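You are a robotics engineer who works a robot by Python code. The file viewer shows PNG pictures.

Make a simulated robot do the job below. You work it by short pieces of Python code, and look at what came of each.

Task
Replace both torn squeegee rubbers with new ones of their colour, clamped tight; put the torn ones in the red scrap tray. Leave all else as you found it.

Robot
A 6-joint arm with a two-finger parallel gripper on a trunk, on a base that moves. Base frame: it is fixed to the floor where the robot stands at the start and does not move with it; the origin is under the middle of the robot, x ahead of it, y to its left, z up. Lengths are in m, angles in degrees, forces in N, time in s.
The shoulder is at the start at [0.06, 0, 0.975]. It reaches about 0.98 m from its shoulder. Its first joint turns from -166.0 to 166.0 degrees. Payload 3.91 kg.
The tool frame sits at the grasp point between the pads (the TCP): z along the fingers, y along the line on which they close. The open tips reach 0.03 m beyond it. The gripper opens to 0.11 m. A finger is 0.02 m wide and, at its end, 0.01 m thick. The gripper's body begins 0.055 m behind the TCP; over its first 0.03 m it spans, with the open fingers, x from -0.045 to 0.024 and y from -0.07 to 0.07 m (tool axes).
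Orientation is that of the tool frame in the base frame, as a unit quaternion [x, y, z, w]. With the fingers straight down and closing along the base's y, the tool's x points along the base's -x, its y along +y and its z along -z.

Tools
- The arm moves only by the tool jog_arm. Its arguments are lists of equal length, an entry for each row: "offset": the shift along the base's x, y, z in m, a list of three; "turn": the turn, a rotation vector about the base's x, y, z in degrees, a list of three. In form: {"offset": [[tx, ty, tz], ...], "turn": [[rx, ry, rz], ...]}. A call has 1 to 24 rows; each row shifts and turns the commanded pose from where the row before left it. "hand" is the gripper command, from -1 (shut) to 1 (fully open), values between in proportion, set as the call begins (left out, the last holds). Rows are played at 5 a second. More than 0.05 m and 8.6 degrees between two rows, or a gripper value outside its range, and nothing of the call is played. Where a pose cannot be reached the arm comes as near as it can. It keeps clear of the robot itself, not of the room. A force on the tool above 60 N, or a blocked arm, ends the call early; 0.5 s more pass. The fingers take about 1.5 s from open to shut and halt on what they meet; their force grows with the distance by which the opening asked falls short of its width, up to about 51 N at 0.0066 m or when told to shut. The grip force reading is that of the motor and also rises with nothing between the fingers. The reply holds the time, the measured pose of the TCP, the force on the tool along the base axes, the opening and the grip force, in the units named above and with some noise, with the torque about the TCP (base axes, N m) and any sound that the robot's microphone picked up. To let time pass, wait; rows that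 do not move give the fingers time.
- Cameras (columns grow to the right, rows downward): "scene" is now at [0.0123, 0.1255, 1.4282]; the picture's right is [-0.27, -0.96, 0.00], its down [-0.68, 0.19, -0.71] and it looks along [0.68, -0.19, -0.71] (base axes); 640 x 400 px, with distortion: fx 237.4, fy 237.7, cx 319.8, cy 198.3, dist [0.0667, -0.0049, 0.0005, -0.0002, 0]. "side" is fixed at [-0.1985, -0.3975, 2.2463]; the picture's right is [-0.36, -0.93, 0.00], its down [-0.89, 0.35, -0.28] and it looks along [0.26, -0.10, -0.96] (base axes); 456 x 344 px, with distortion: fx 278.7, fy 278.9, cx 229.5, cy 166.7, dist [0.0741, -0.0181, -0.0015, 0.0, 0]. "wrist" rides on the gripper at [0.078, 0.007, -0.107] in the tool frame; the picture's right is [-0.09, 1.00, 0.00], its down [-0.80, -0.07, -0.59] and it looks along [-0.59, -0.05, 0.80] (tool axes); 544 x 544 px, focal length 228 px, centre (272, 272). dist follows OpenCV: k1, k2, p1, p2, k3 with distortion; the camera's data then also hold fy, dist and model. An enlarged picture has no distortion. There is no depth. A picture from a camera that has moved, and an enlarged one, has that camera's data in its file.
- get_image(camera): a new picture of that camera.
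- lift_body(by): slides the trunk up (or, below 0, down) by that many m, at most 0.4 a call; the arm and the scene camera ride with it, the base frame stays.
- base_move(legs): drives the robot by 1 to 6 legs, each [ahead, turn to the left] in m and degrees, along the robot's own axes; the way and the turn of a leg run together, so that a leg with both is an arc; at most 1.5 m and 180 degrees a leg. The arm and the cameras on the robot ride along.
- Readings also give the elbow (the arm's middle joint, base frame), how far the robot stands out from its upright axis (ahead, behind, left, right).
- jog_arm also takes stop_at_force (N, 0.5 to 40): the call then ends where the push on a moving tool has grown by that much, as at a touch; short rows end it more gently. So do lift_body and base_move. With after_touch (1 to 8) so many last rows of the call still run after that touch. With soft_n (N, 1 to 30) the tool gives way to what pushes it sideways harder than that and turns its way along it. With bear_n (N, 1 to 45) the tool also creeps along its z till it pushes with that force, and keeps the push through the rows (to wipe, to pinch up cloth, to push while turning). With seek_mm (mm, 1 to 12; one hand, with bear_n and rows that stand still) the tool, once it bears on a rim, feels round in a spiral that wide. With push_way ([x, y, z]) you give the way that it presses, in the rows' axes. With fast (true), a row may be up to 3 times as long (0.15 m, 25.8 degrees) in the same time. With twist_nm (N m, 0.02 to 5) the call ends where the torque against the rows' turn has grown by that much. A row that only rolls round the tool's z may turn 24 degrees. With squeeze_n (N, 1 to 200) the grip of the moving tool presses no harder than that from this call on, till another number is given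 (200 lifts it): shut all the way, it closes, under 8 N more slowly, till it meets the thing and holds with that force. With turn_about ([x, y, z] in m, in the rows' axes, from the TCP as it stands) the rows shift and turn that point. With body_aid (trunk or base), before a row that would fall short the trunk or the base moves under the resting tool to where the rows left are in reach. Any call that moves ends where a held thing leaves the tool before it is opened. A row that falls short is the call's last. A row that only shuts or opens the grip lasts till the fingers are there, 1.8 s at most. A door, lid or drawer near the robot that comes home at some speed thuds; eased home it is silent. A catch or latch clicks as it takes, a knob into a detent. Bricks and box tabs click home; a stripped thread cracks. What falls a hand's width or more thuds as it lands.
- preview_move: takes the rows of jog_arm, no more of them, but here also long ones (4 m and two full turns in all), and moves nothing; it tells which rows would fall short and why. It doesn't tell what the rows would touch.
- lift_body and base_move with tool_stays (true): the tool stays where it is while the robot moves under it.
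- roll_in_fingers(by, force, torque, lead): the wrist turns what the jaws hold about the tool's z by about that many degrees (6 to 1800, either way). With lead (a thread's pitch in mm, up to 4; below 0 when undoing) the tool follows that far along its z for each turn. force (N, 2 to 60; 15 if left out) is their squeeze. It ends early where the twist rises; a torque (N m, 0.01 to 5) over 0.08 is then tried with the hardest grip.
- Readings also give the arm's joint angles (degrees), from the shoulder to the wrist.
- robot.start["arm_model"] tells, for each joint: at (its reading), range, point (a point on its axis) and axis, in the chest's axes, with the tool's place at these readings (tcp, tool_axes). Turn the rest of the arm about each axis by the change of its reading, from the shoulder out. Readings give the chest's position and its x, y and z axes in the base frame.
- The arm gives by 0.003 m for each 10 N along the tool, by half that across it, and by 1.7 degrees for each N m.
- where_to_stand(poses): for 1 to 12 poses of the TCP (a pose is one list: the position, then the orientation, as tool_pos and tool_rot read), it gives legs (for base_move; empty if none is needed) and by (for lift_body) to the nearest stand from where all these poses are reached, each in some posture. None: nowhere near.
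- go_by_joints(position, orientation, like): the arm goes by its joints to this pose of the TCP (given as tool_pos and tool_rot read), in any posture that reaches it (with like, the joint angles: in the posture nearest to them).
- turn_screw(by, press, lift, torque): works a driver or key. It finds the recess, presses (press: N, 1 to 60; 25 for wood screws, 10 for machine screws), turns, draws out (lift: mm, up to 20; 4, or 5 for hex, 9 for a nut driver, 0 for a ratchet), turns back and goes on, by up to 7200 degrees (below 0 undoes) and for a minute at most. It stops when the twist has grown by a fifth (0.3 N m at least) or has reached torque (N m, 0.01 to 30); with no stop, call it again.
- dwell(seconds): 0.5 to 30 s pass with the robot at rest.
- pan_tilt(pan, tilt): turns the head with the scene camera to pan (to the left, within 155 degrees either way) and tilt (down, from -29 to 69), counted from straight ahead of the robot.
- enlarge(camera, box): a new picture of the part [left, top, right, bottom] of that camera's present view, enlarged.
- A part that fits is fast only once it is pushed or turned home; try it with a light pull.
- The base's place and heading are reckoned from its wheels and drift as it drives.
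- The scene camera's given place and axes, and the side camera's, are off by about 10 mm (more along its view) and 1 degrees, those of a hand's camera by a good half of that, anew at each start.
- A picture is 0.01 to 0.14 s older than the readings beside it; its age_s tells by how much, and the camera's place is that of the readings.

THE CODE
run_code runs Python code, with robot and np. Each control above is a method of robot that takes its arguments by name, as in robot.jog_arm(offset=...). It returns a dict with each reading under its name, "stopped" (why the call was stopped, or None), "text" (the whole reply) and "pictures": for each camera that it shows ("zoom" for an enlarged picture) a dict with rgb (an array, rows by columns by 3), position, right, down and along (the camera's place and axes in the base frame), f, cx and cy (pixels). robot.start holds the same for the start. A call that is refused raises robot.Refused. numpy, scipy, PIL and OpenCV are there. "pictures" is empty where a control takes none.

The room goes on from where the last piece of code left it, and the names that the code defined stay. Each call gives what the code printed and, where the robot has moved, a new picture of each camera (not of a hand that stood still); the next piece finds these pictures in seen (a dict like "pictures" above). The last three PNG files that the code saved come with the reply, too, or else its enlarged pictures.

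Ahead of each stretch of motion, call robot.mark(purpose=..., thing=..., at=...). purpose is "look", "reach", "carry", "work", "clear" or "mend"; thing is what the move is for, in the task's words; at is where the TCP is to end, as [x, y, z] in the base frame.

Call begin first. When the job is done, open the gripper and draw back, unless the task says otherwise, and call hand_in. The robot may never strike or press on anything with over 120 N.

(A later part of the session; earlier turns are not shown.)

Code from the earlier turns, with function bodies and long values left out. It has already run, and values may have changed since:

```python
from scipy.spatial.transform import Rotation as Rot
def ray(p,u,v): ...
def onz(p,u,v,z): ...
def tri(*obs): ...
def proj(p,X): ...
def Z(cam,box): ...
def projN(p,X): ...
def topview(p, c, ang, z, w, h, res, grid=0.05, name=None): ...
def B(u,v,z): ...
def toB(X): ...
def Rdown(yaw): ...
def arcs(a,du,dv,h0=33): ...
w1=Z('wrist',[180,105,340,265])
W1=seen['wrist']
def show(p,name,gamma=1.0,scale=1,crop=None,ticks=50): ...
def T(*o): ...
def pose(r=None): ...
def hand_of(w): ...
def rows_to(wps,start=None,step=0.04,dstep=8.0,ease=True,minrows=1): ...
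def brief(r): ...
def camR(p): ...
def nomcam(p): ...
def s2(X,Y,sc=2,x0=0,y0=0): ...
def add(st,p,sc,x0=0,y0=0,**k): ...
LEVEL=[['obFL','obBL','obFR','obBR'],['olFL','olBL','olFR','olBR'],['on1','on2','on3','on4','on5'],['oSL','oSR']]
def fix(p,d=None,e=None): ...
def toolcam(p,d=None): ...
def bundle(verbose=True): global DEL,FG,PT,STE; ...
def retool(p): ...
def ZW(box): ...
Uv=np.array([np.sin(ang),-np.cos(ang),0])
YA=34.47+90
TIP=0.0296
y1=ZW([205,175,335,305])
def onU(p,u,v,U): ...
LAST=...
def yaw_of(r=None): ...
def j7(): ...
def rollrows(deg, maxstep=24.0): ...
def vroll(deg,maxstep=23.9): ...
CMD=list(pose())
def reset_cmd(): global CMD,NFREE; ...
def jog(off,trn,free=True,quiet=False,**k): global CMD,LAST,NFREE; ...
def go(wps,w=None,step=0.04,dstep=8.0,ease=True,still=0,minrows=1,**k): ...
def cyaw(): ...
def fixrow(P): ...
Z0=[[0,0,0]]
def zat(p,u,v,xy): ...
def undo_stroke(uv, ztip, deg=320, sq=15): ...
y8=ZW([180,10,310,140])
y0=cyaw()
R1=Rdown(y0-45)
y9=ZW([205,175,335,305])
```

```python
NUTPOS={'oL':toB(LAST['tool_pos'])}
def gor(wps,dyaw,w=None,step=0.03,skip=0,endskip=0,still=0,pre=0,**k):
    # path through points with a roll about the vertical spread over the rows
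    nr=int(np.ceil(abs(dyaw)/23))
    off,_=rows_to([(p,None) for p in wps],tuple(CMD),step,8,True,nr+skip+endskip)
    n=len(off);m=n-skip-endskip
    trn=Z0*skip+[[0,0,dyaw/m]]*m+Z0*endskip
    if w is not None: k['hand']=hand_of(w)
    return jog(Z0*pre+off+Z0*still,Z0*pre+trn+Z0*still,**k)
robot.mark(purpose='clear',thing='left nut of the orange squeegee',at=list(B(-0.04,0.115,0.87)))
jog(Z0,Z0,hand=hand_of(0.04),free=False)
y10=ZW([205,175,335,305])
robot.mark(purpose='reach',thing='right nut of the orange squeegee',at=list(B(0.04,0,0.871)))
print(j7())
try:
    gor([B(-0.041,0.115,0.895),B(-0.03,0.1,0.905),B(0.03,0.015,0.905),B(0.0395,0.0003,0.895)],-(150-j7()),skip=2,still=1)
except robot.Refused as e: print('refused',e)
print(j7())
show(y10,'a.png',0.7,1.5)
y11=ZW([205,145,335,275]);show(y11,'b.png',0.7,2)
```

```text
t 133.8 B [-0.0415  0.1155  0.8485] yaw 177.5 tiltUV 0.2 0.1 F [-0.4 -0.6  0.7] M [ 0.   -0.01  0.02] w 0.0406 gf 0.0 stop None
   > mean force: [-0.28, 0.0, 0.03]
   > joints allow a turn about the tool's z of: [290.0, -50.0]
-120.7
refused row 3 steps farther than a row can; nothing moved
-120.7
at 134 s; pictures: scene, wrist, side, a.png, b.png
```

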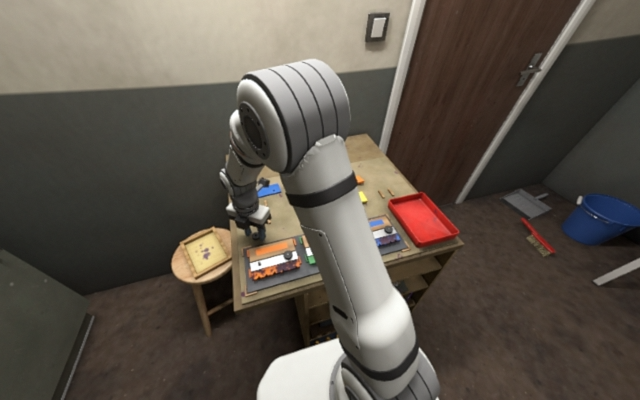

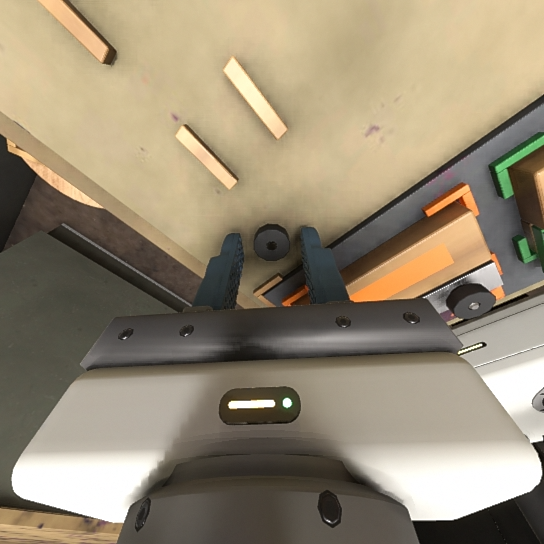

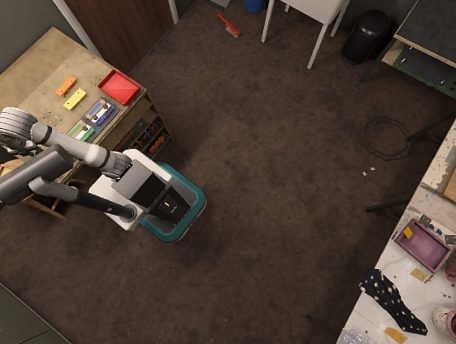

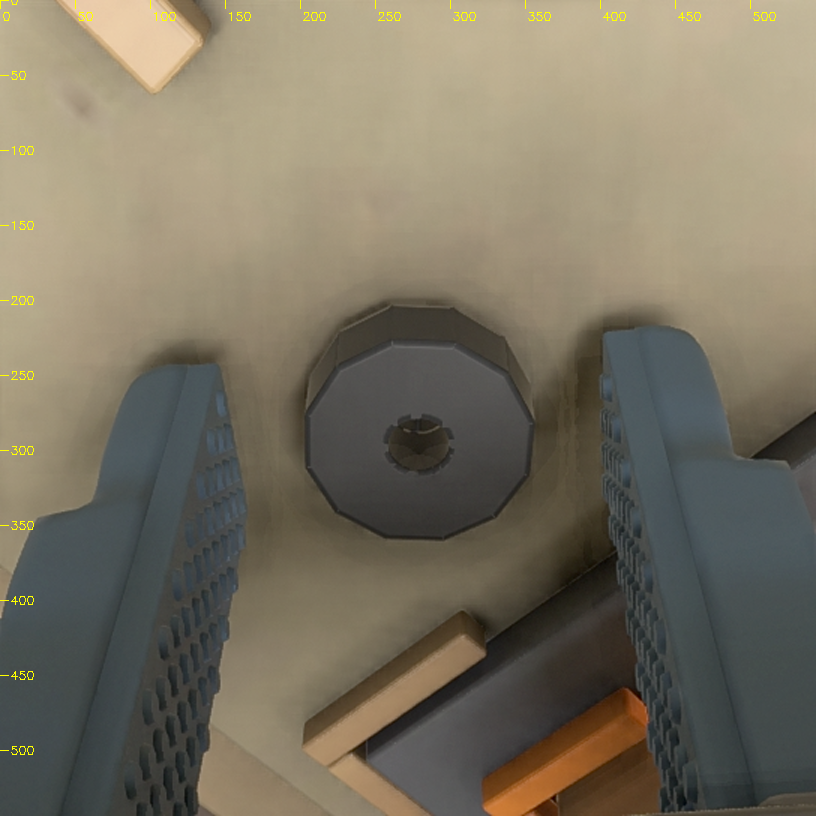

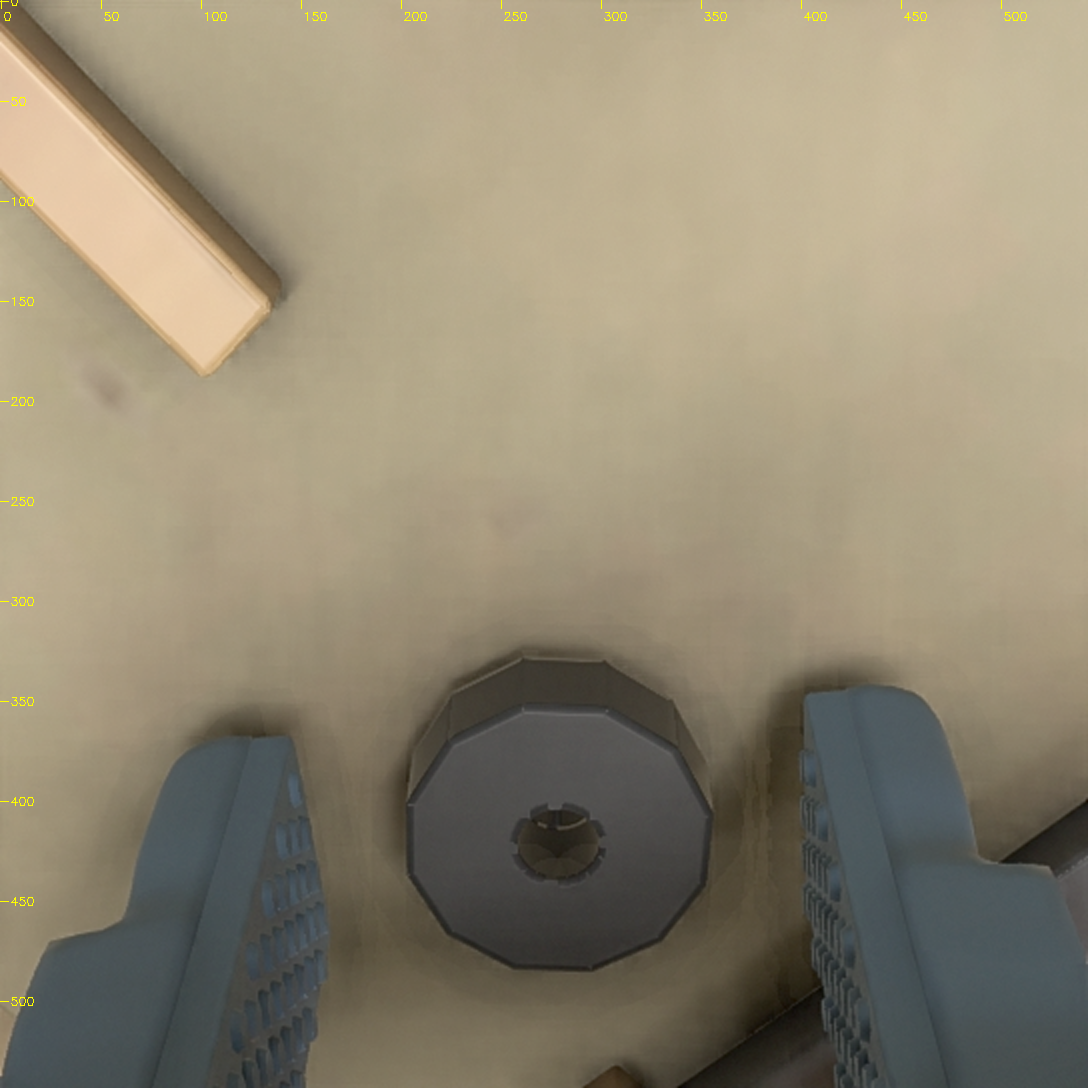

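```python
NUTPOS['oL']=toB(onz(fix(y11),*s2(559,836),0.824));print(NUTPOS)
gor([B(-0.041,0.115,0.895),B(-0.03,0.1,0.905),B(0.03,0.015,0.905),B(0.0395,0.0003,0.895)],-(150-j7()),skip=2,endskip=1,still=1,fast=True)
print(j7())
y12=ZW([205,145,335,275]);show(y12,'b.png',0.7,2)
```

```text
{'oL': array([-0.0404,  0.1163,  0.824 ])}
t 137.4 B [0.0413 0.0009 0.8955] yaw -93.2 tiltUV -0.1 0.1 F [0.3 0.1 0.7] M [0.01 0.   0.  ] w 0.0406 gf 0.0 stop None
   > joints allow a turn about the tool's z of: [30.0, -310.0]
143.9
at 137 s; pictures: scene, wrist, side, b.png
```

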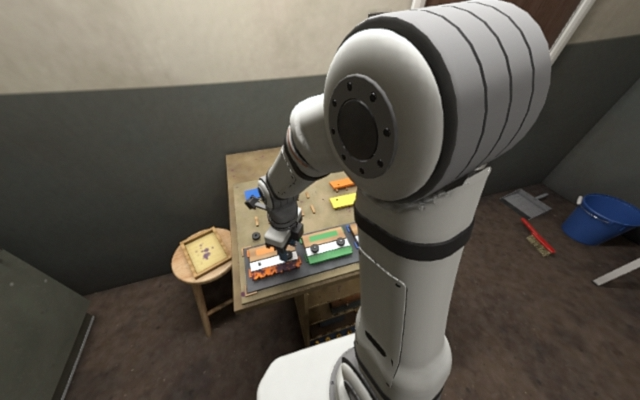

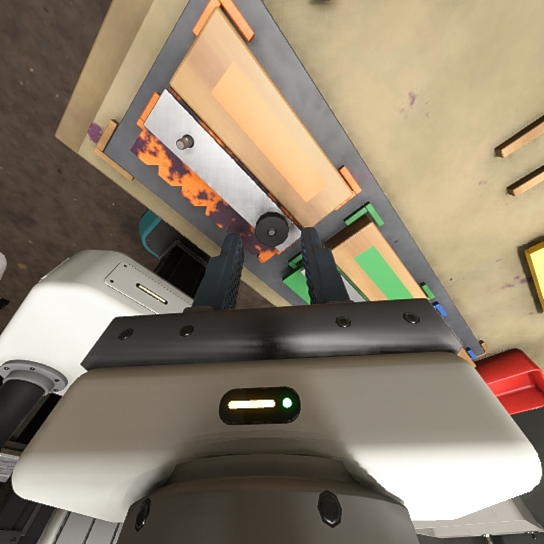

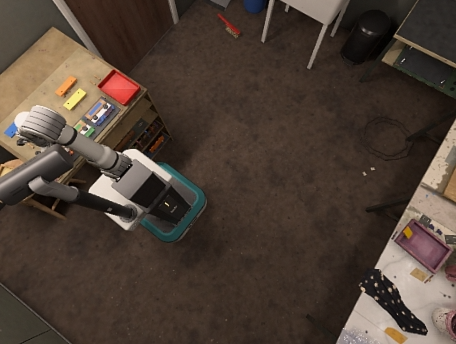

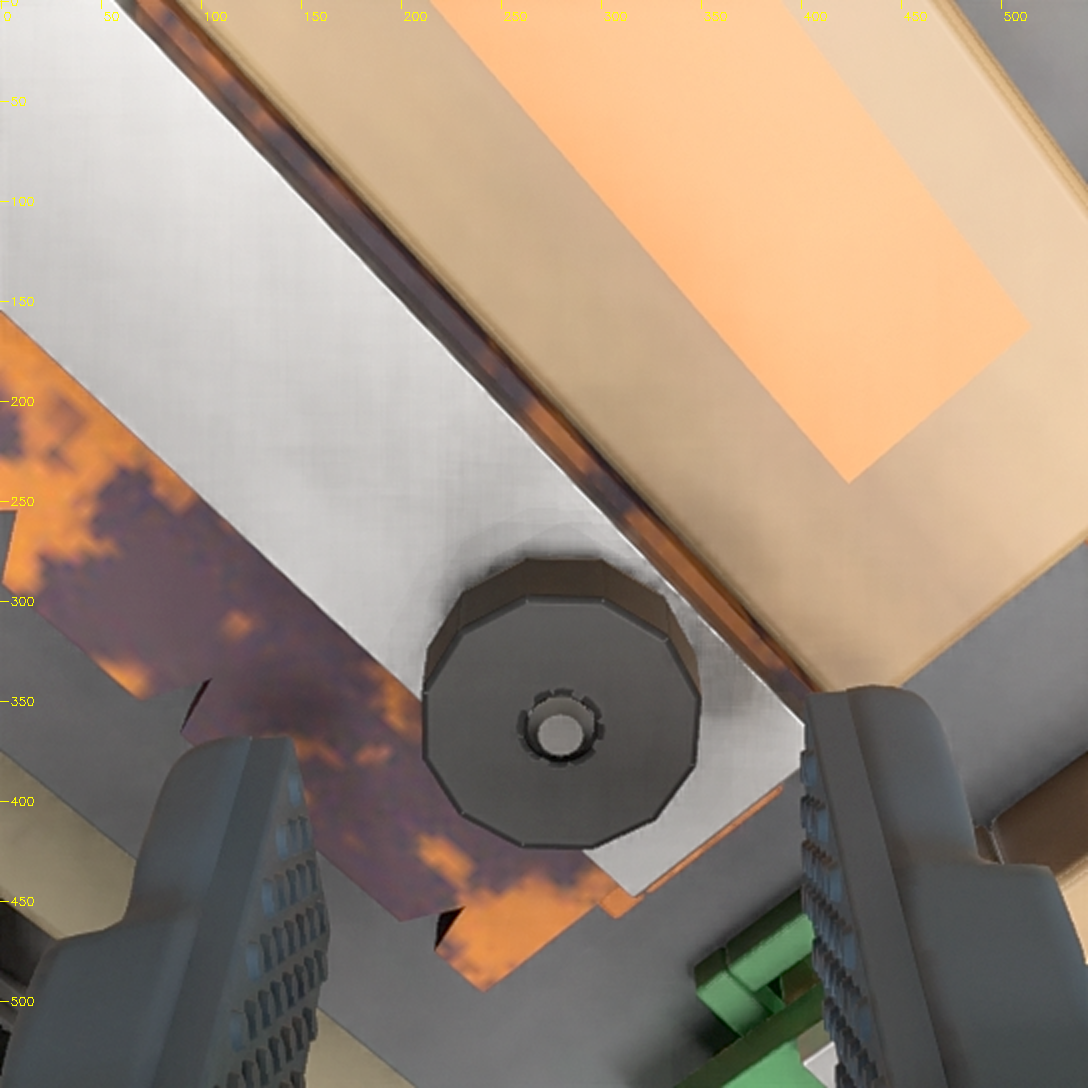

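```python
y13=ZW([140,95,230,185]);show(y13,'a.png',0.7,2)
print(toB(onz(fix(y12),*s2(560,736),0.8533)),toB(onz(fix(y12),*s2(849,483),0.8386)),toB(onz(fix(y12),*s2(1031,326),0.8386)),toB(onz(fix(y12),*s2(636,896),0.838)))
```

```text
[0.0405 0.002  0.8533] [0.0451 0.0331 0.8386] [0.0449 0.053  0.8386] [ 0.065  -0.0101  0.838 ]
at 137 s; pictures: a.png
```

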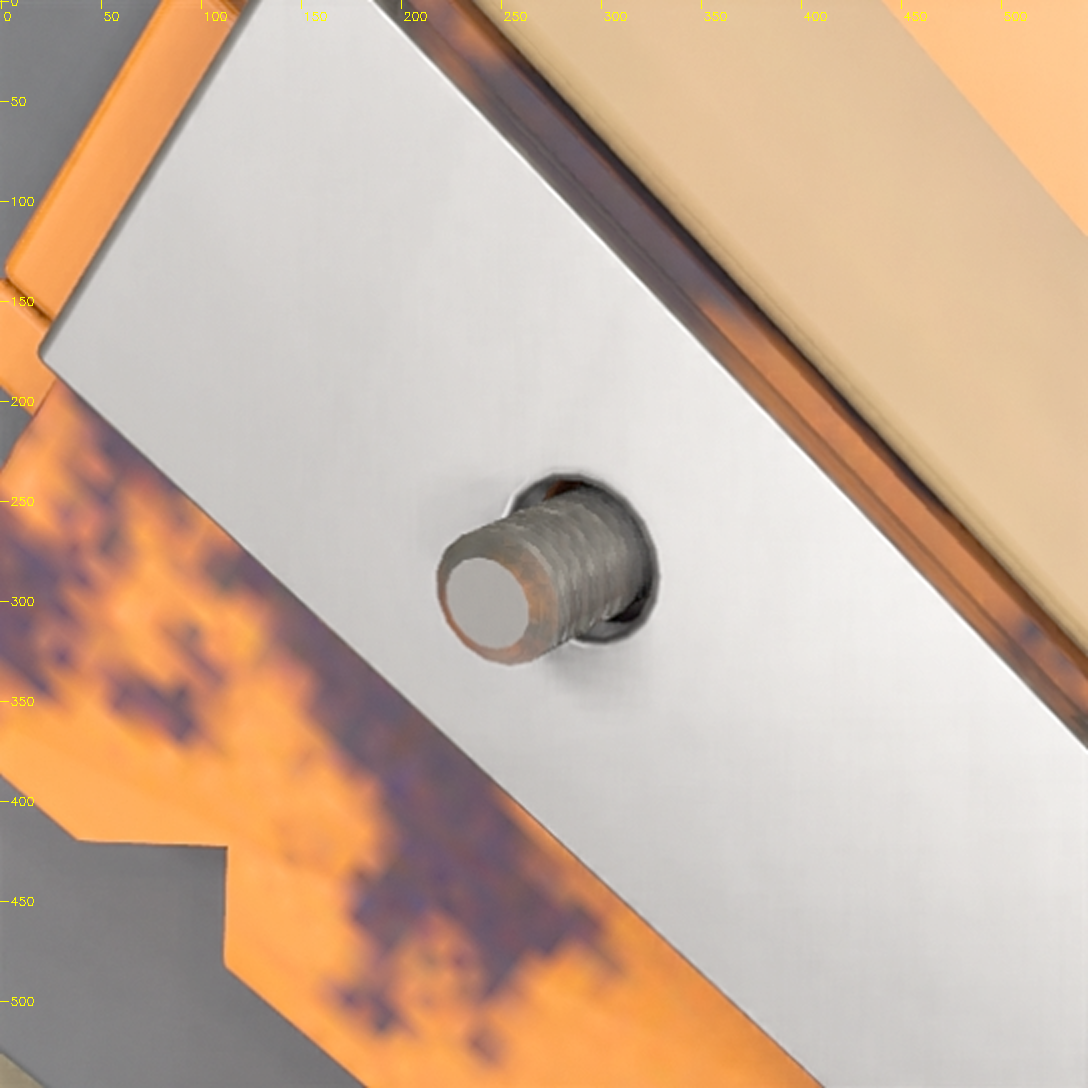

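```python
c=onz(fix(y13),*s2(578,558),0.838);print(toB(c),[round(np.linalg.norm(onz(fix(y13),*s2(*q),0.838)-c)*2000,1) for q in [(560,474),(659,575),(602,644)]],toB(onz(fix(y13),*s2(488,602),0.8533)))
go([(B(0.0403,0.0012,0.8415+TIP),Rdown(cyaw()))],step=0.012)
robot.mark(purpose='work',thing='right nut of the orange squeegee',at=list(B(0.04,0.001,0.875)))
jog(Z0,Z0,hand=-1,squeeze_n=45,free=False)
for a in (4,6,10):
    jog([[0,0,0]],[[0,0,a]],free=False)
```

```text
[-0.0394  0.0015  0.838 ] [np.float64(7.8), np.float64(8.6), np.float64(8.3)] [-0.0393  0.0015  0.8533]
t 138.5 B [0.0402 0.0008 0.8716] yaw -93.1 tiltUV 0.0 0.0 F [-0.2 -0.7  0. ] M [0.   0.02 0.03] w 0.0406 gf 0.0 stop None
   > joints allow a turn about the tool's z of: [30.0, -310.0]
t 139.6 B [0.0403 0.0008 0.8714] yaw -93.1 tiltUV 0.0 0.0 F [ 0.1 -1.5  0.8] M [ 0.02 -0.05 -0.02] w 0.0246 gf 45.6 stop None
   > mean force: [0.02, -0.13, 0.18]
   > joints allow a turn about the tool's z of: [30.0, -310.0]
t 140.2 B [0.0404 0.0011 0.8714] yaw -89.2 tiltUV 0.1 0.2 F [-0.3  0.4  0.8] M [-0.01  0.01 -0.11] w 0.0246 gf 45.1 stop None
   > joints allow a turn about the tool's z of: [30.0, -310.0]
t 140.7 B [0.0404 0.0011 0.8714] yaw -83.4 tiltUV 0.1 0.1 F [ 0.5 -0.3  0.8] M [-0.01 -0.01 -0.06] w 0.0246 gf 44.9 stop None
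   > joints allow a turn about the tool's z of: [40.0, -300.0]
t 141.2 B [0.0403 0.0012 0.8714] yaw -73.2 tiltUV -0.0 0.1 F [ 0.7 -0.2  1. ] M [ 0.    0.02 -0.05] w 0.0246 gf 45.0 stop None
   > joints allow a turn about the tool's z of: [50.0, -290.0]
at 141 s; pictures: scene, wrist, side
```

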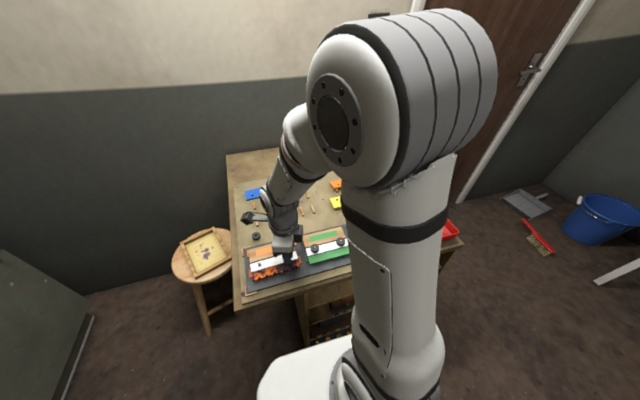

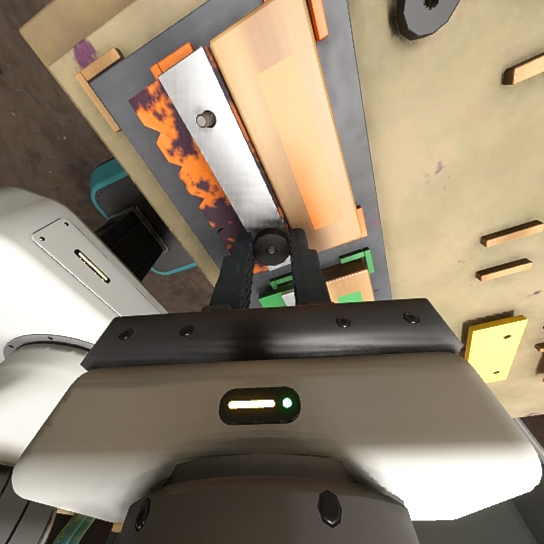

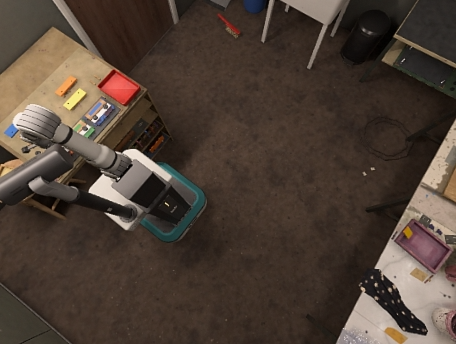

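```python
PITCH=0.001
def undo_turn(deg,sq=15,rise=None):
    o2,t2=vroll(deg);rise=PITCH*deg/360 if rise is None else rise
    return jog([[0,0,rise/len(o2)]]*len(o2),t2,free=False,twist_nm=0.4,squeeze_n=sq)
def rewind(uv,ztip,to=160,sq=15):
    o1,t1=fixrow(B(uv[0],uv[1],ztip+TIP));o2,t2=vroll(-(to-j7()))
    jog(Z0*2+o1+o2,Z0*2+t1+t2,hand=hand_of(0.035),quiet=True)
    p=ZW([235,205,305,275])
    jog(Z0,Z0,hand=-1,squeeze_n=sq,free=False,quiet=True)
    return p
n0=ZW([235,205,305,275])
undo_turn(j7()+161)
n1=ZW([235,205,305,275])
n2=rewind((0.0403,0.001),0.8425)
undo_turn(320)
n3=ZW([235,205,305,275])
def mosaic(ps,name,gamma=0.6):
    im=np.concatenate([np.concatenate([q['rgb'] for q in ps[i:i+2]]+[np.zeros_like(ps[0]['rgb'])]*(2-len(ps[i:i+2])),1) for i in range(0,len(ps),2)],0)
    show({'rgb':im},name,gamma,1,ticks=0)
mosaic([n0,n1,n2,n3],'a.png')
```

```text
t 144.1 B [0.0392 0.0009 0.8707] yaw -148.0 tiltUV 0.1 0.1 F [0.2 0.7 0.2] M [ 0.01  0.   -0.03] w 0.0249 gf 17.1 stop None
   > joints allow a turn about the tool's z of: [330.0, -10.0]
t 152.7 B [0.0396 0.0012 0.8727] yaw -148.6 tiltUV 0.2 -0.2 F [ 0.2 -0.   0.6] M [-0.01  0.01 -0.02] w 0.0255 gf 11.6 stop None
   > joints allow a turn about the tool's z of: [330.0, -10.0]
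at 153 s; pictures: scene, wrist, side, a.png
```

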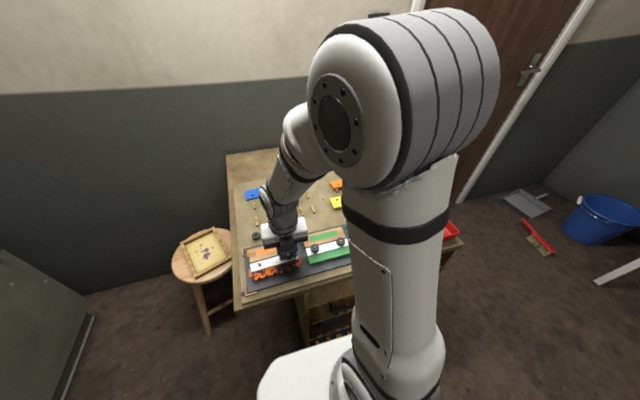

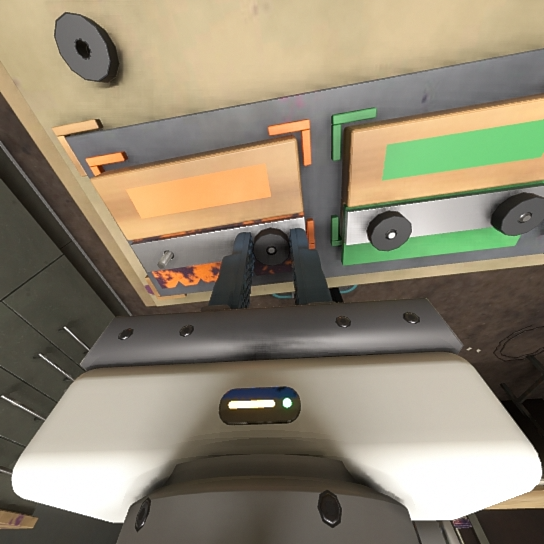

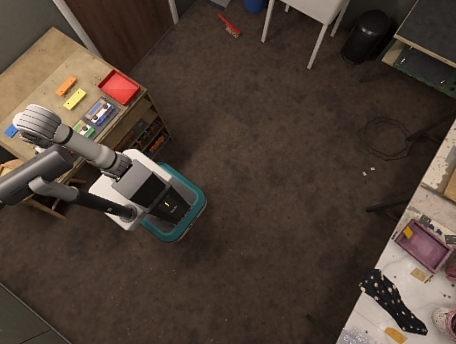

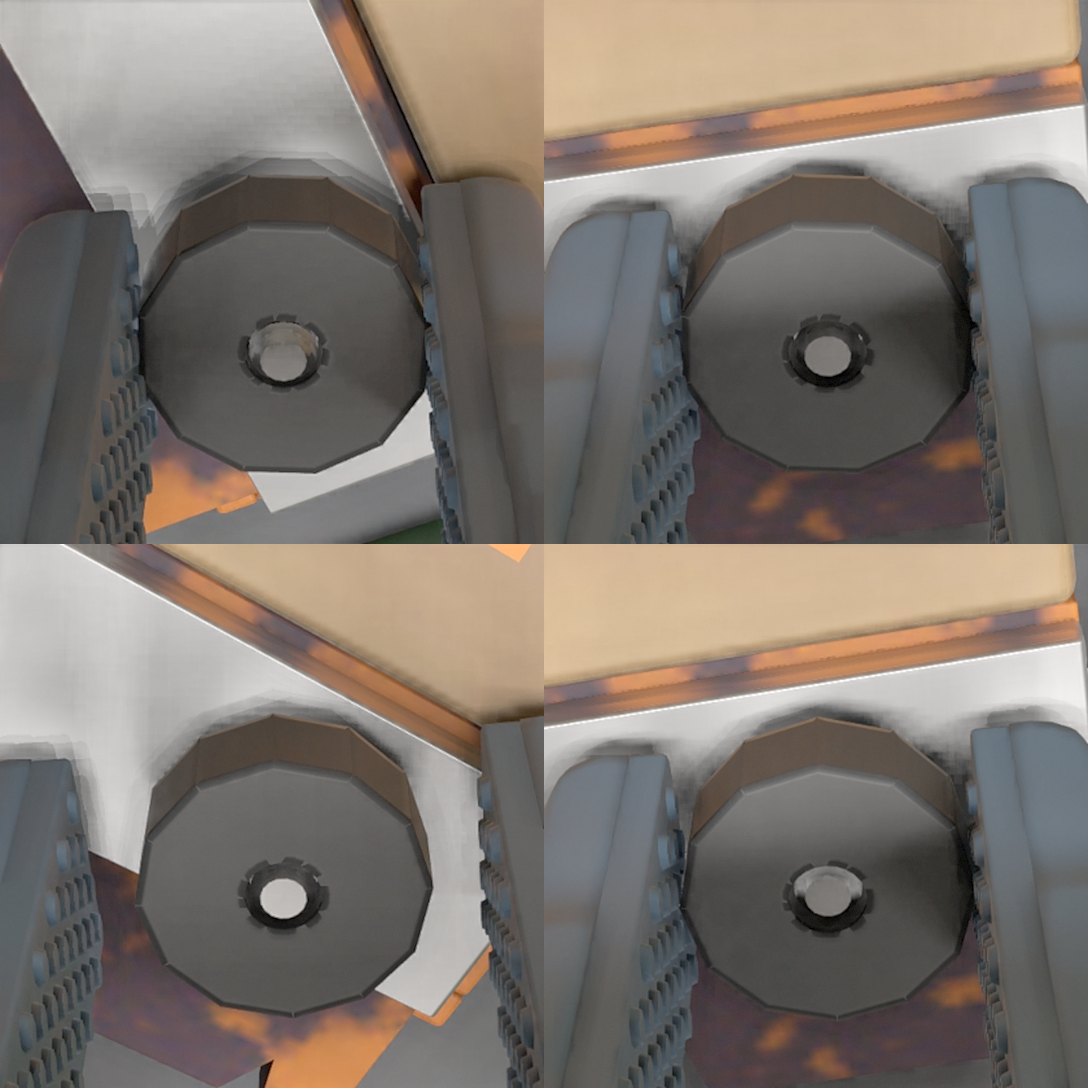

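```python
n4=rewind((0.0403,0.001),0.8432)
undo_turn(322)
n5=ZW([235,205,305,275])
jog([[0,0,0.0015]]*2+Z0*2,Z0*4,free=False,stop_at_force=3)
n6=ZW([235,205,305,275])
mosaic([n3,n4,n5,n6],'a.png')
```

```text
t 161.2 B [0.041  0.0015 0.8743] yaw -147.1 tiltUV -0.1 0.1 F [-0.1 -0.2  0.3] M [-0.02 -0.02  0.  ] w 0.0251 gf 13.1 stop None
   > joints allow a turn about the tool's z of: [330.0, -10.0]
t 162.1 B [0.04   0.0018 0.8771] yaw -147.4 tiltUV 0.0 0.1 F [-0.8 -0.6 -1.1] M [ 0.01 -0.08  0.02] w 0.0251 gf 13.4 stop None
   > mean force: [0.31, 0.18, -2.54]
   > joints allow a turn about the tool's z of: [330.0, -10.0]
at 162 s; pictures: scene, wrist, side, a.png
```

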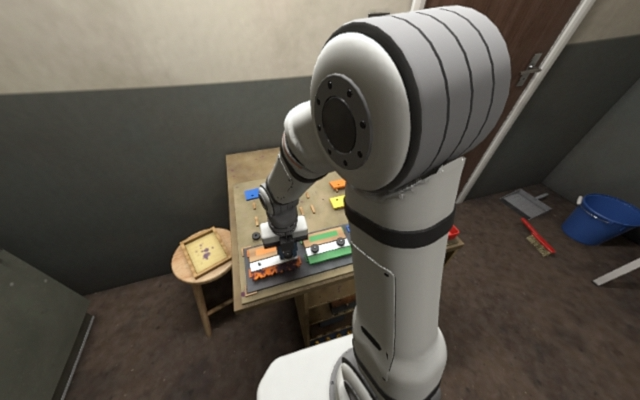

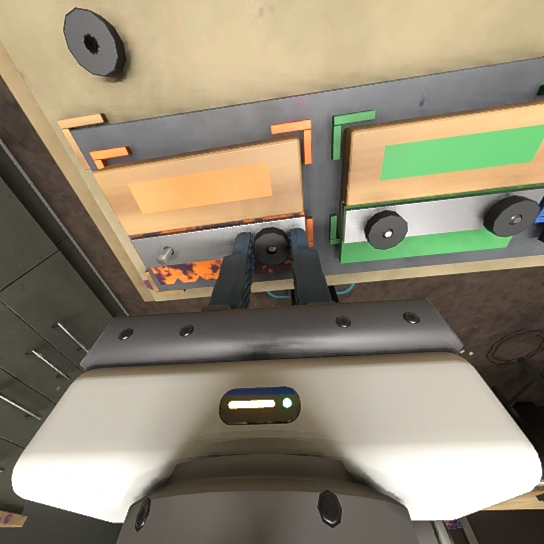

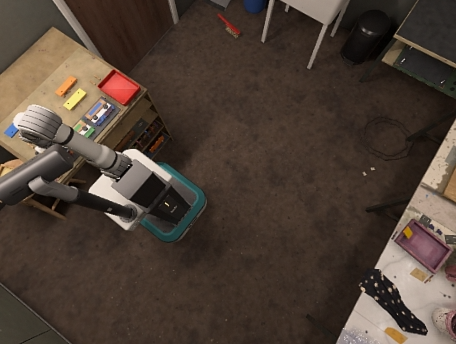

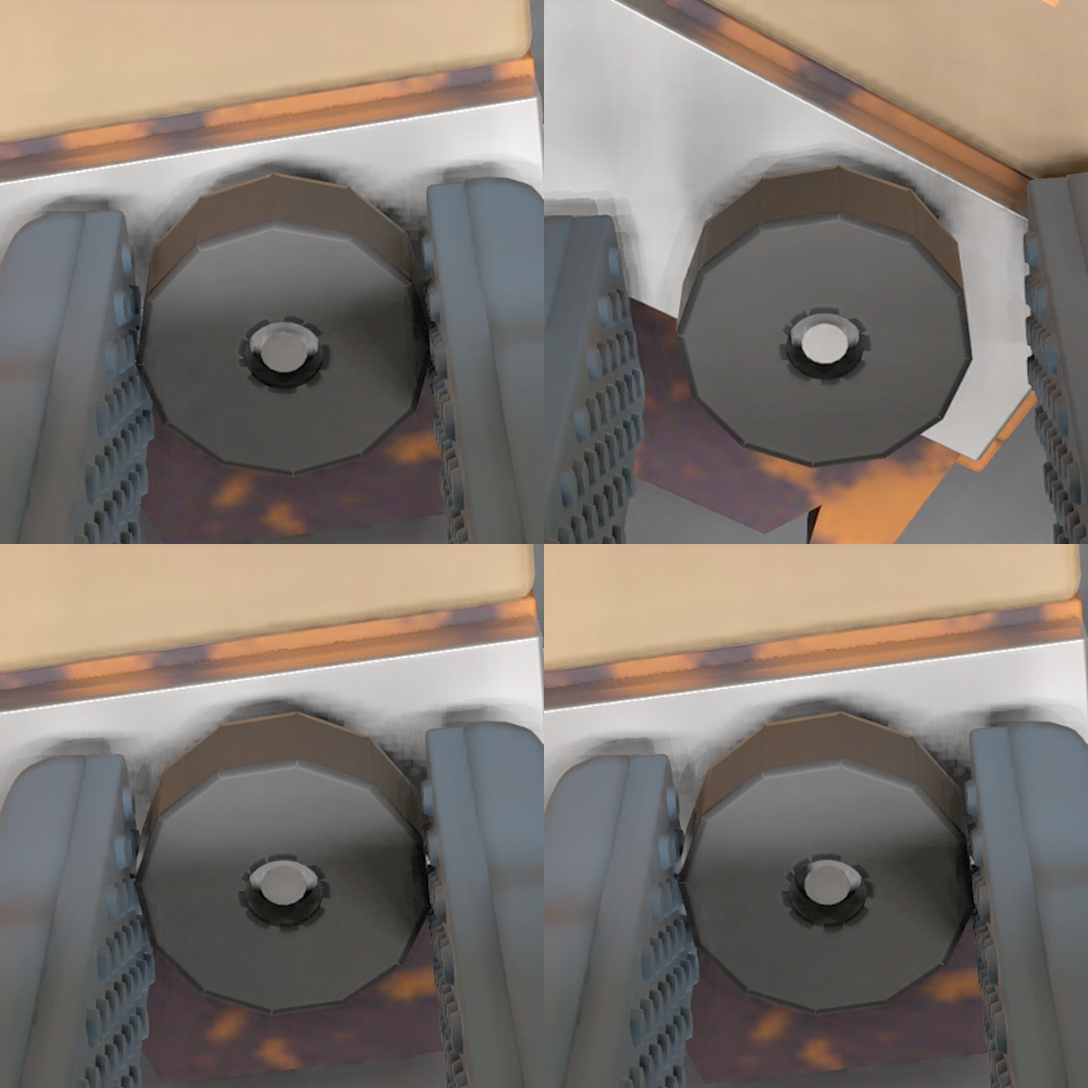

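```python
jog([[0,0,-0.003]],Z0,free=False,quiet=True)
n7=rewind((0.0403,0.001),0.8438)
undo_turn(322)
n8=ZW([235,205,305,275])
jog([[0,0,0.0015]]*2+Z0*2,Z0*4,free=False,stop_at_force=3)
n9=ZW([235,205,305,275])
mosaic([n5,n7,n8,n9],'a.png')
```

```text
t 171.4 B [0.0389 0.0002 0.8758] yaw -146.6 tiltUV 0.1 0.1 F [ 0.5  1.6 -2.4] M [ 0.01 -0.03  0.02] w 0.0247 gf 13.9 stop None
   > joints allow a turn about the tool's z of: [330.0, -10.0]
t 172.3 B [0.0399 0.0002 0.8791] yaw -146.6 tiltUV 0.3 0.1 F [-0.1 -0.4 -2. ] M [ 0.02 -0.08 -0.02] w 0.0247 gf 13.3 stop None
   > mean force: [0.13, 0.53, -1.79]
   > joints allow a turn about the tool's z of: [330.0, -10.0]
at 172 s; pictures: scene, wrist, side, a.png
```

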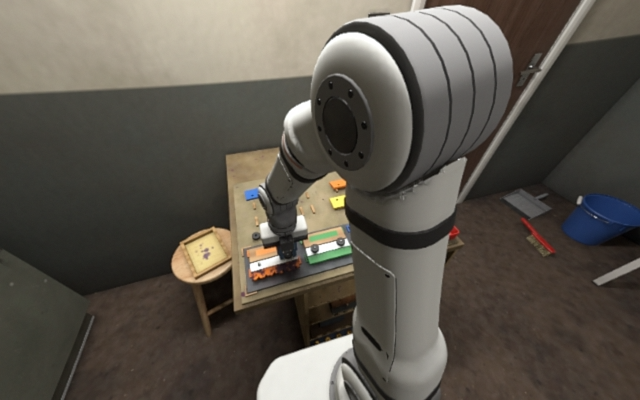

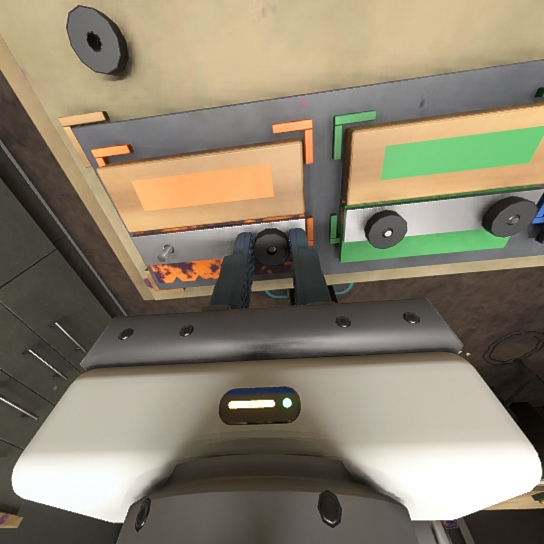

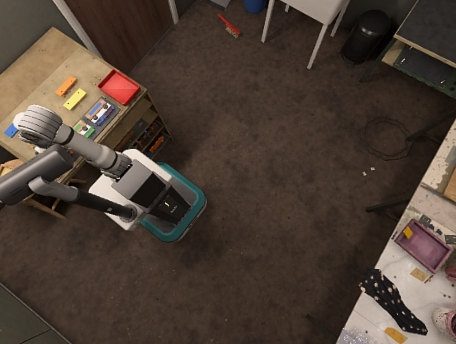

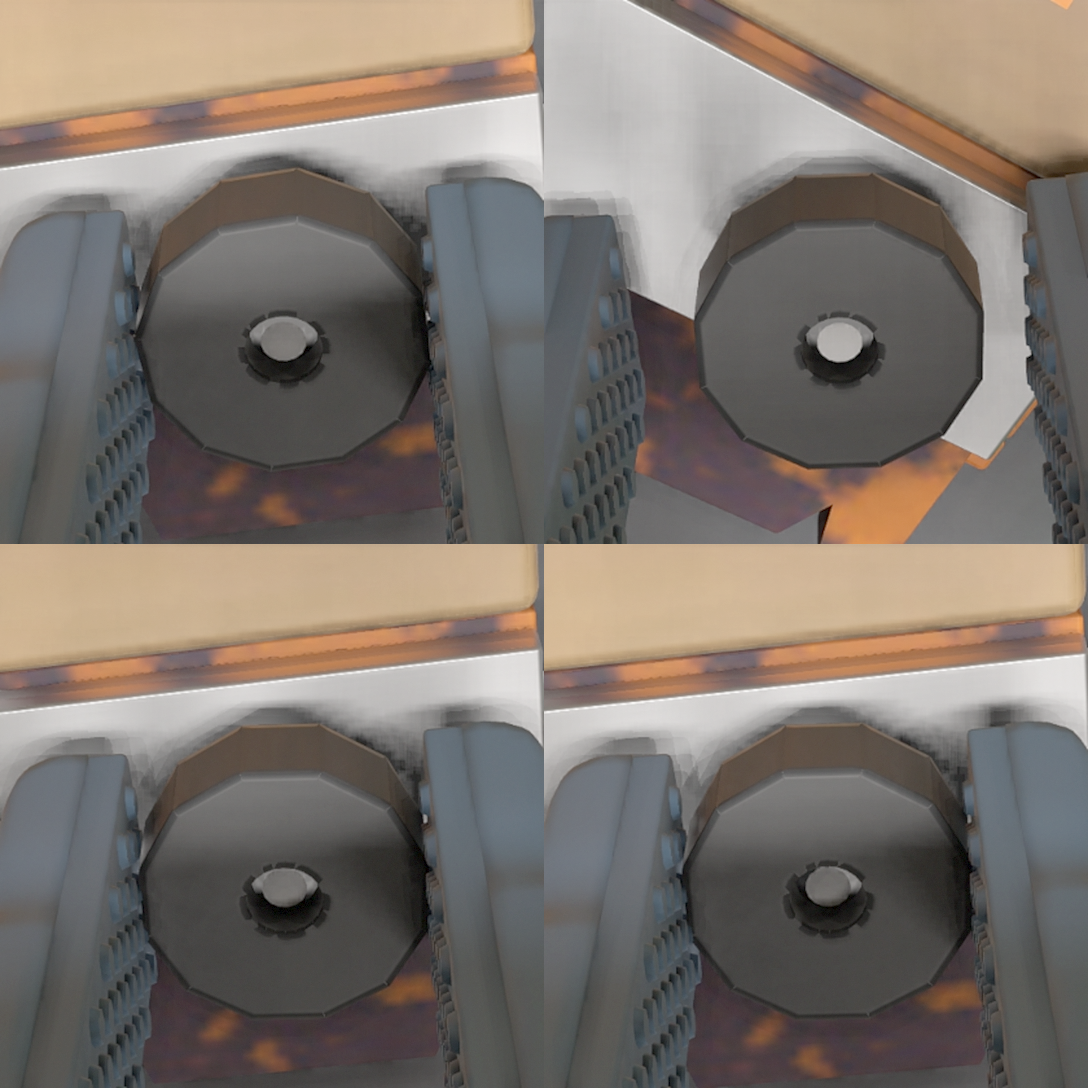

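```python
jog([[0,0,-0.0038]],Z0,free=False,quiet=True)
n10=rewind((0.0403,0.001),0.8445)
undo_turn(322,rise=0.0026)
n11=ZW([235,205,305,275])
mosaic([n10,n11],'a.png')
```

```text
t 181.5 B [ 0.04   -0.      0.8775] yaw -146.6 tiltUV 0.2 -0.2 F [-0.2  0.1 -0.2] M [-0.    0.01  0.02] w 0.0237 gf 12.4 stop None
   > joints allow a turn about the tool's z of: [330.0, -10.0]
at 182 s; pictures: scene, wrist, side, a.png
```

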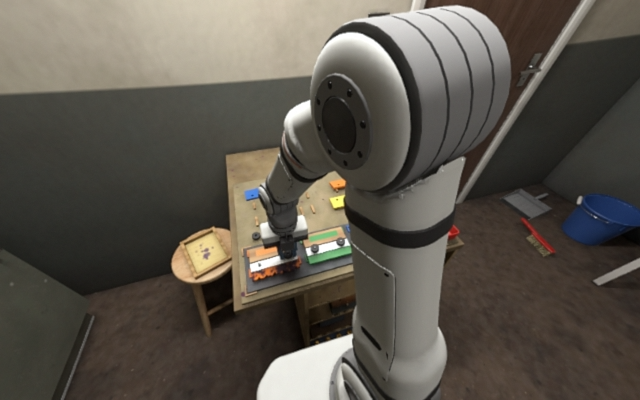

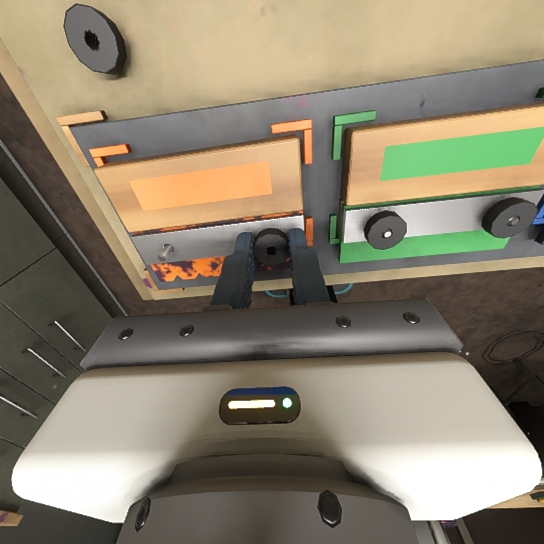

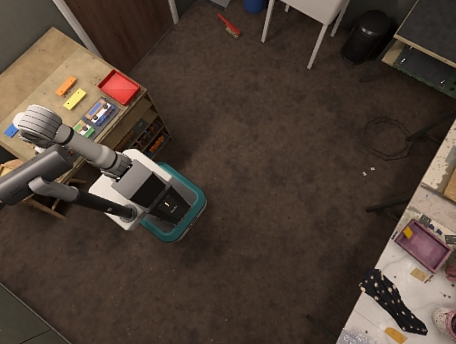

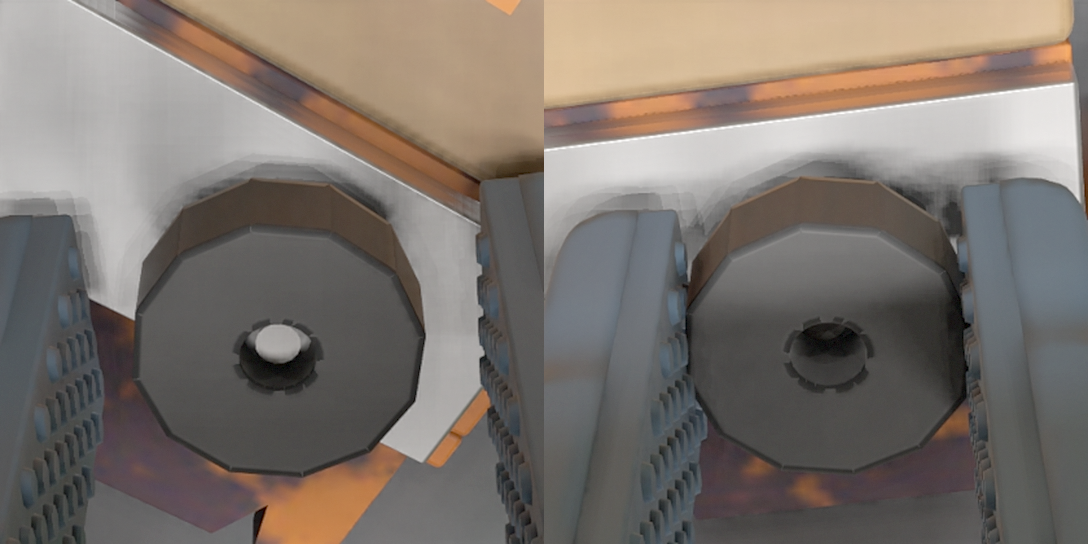

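```python
robot.mark(purpose='carry',thing='right nut of the orange squeegee',at=list(B(0.04,0.115,0.8435)))
y0=cyaw();R1=Rdown(y0-50)
go([(B(0.04,0.0005,0.898),None),(B(0.04,0.10,0.898),Rdown(y0-45)),(B(0.04,0.115,0.875),R1),(B(0.04,0.115,0.849),R1)],step=0.03)
go([(B(0.04,0.115,0.839),R1)],step=0.002,ease=False,stop_at_force=2.5,free=False)
robot.mark(purpose='clear',thing='right nut of the orange squeegee',at=list(B(0.04,0.115,0.87)))
jog(Z0,Z0,hand=hand_of(0.038),free=False)
n12=ZW([235,205,305,275]);show(n12,'a.png',0.7,1)
def toolpt(p,u,v,axis,val):
    o,d=ray(toolcam(p),u,v);return o+d*(val-o[axis])/d[axis]
for uv in [(803,445),(848,441),(885,434),(915,445),(940,480),(955,530),(972,600),(1040,617)]:
    print(np.round((toolpt(y1,*s2(*uv),0,0.0095)-[0,0.0403/2,0])*1000,1),end=' ')
print()
for uv in [(295,486),(250,486),(215,489),(185,503),(160,540),(143,600),(128,665),(52,690)]:
    print(np.round((toolpt(y1,*s2(*uv),0,0.0095)+[0,0.0403/2,0])*1000,1),end=' ')
```

```text
t 184.0 B [0.0403 0.116  0.8502] yaw 163.2 tiltUV 0.2 0.2 F [ 1.2 -0.8 -0.3] M [-0.04  0.01  0.02] w 0.0237 gf 11.8 stop None
   > joints allow a turn about the tool's z of: [290.0, -50.0]
t 185.7 B [0.0404 0.1146 0.8426] yaw 163.2 tiltUV -0.0 0.2 F [0.2 0.1 0.3] M [-0.04 -0.02 -0.02] w 0.0237 gf 11.6 stop stopped in row 6: the force on the tool changed by as much as was asked; the commanded pose now lies on the row's line, as far along as the tool got
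   > joints allow a turn about the tool's z of: [290.0, -50.0]
   > stopped in row 6: the force on the tool changed by as much as was asked; the commanded pose now lies on the row's line, as far along as the tool got
t 186.2 B [0.0404 0.1146 0.8423] yaw 163.2 tiltUV 0.1 0.1 F [-0.6 -0.8 -0.2] M [-0.02  0.02  0.01] w 0.0377 gf 0.1 stop None
   > mean force: [-0.21, -0.05, 0.25]
   > joints allow a turn about the tool's z of: [290.0, -50.0]
[ 9.5  0.7 29.5] [ 9.5  4.4 29.6] [ 9.5  7.4 30.3] [ 9.5  9.5 27.9] [ 9.5 10.5 21.6] [ 9.5 10.4 13.6] [9.5 9.9 3.5] [ 9.5 14.1  0.6] 
[ 9.5 -0.6 29.7] [ 9.5 -4.5 30.3] [ 9.5 -7.4 30.3] [ 9.5 -9.6 28.2] [  9.5 -10.6  22.1] [  9.5 -10.3  12.7] [ 9.5 -9.7  3.5] [  9.5 -14.7   0.9]
at 186 s; pictures: scene, wrist, side, a.png
```

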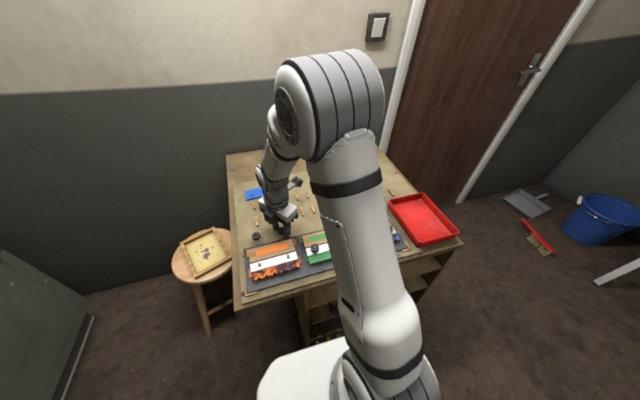

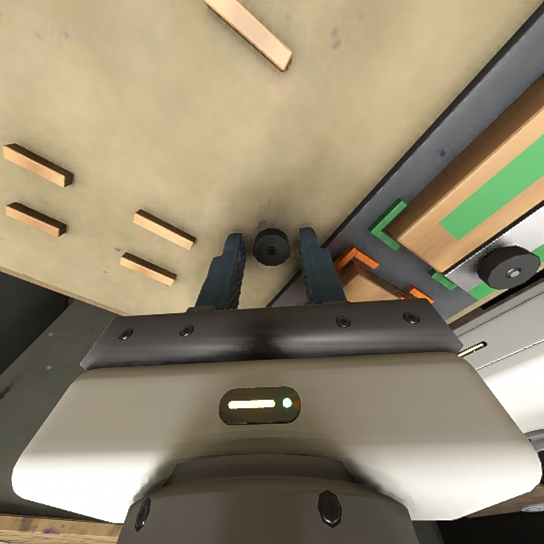

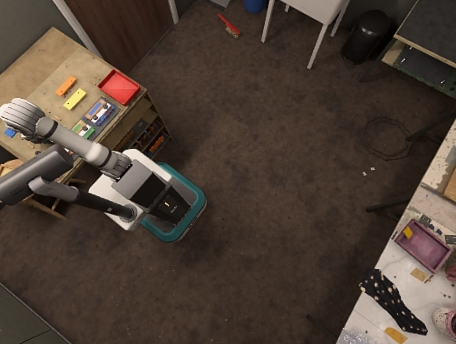

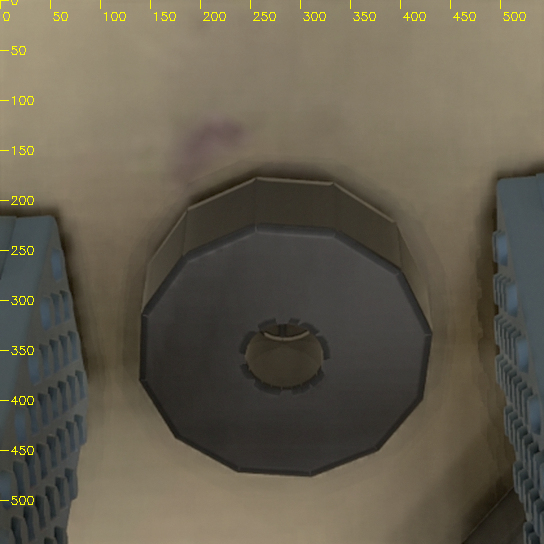

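```python
NUTPOS['oR']=toB(onz(fix(n12),285,354,0.824));print(NUTPOS)
def Rt(alpha,yaw=None): return Rot.from_rotvec(Uv*np.radians(alpha))*Rdown(YA if yaw is None else yaw)
def tcp_for(u,v,z,R): return B(u,v,z)-R.apply([0,0,TIP])
def tips(r=None):
    r=r or LAST;p,R=pose(r);w=r['grip_width']
    a=toB(p+R.apply([0,w/2,TIP]));b=toB(p+R.apply([0,-w/2,TIP]))
    if a[1]>b[1]: a,b=b,a
    print('front tip',np.round(a*1000,1),'back tip',np.round(b*1000,1))
R=Rt(13)
robot.mark(purpose='reach',thing='clamp bar of the orange squeegee',at=list(tcp_for(0,0,0.836,R)))
go([(B(0.04,0.112,0.885),None),(tcp_for(0.01,0.03,0.87,Rt(10,YA+6)),Rt(10,YA+6)),(tcp_for(0,0,0.86,R),R),(tcp_for(0,0,0.846,R),R)],w=0.035,step=0.03,still=1)
tips()
b1=ZW([190,60,360,330]);show(b1,'a.png',0.7,2)
b2=ZW([205,175,335,305]);show(b2,'b.png',0.7,2)
```

```text
{'oL': array([-0.0404,  0.1163,  0.824 ]), 'oR': array([0.0409, 0.1147, 0.824 ])}
t 188.5 B [ 0.0002 -0.0094  0.8746] yaw 124.4 tiltUV 0.0 13.0 F [ 0.1 -0.4  0.7] M [ 0.03 -0.01 -0.02] w 0.0371 gf 0.0 stop None
   > joints allow a turn about the tool's z of: [220.0, -120.0]
front tip [  0.2 -20.8 841.6] back tip [  0.2  15.3 849.9]
WARN camera pose differs 0.0032157388556546657
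WARN camera pose differs 0.0032157388556546657
at 189 s; pictures: scene, wrist, side, a.png, b.png
```

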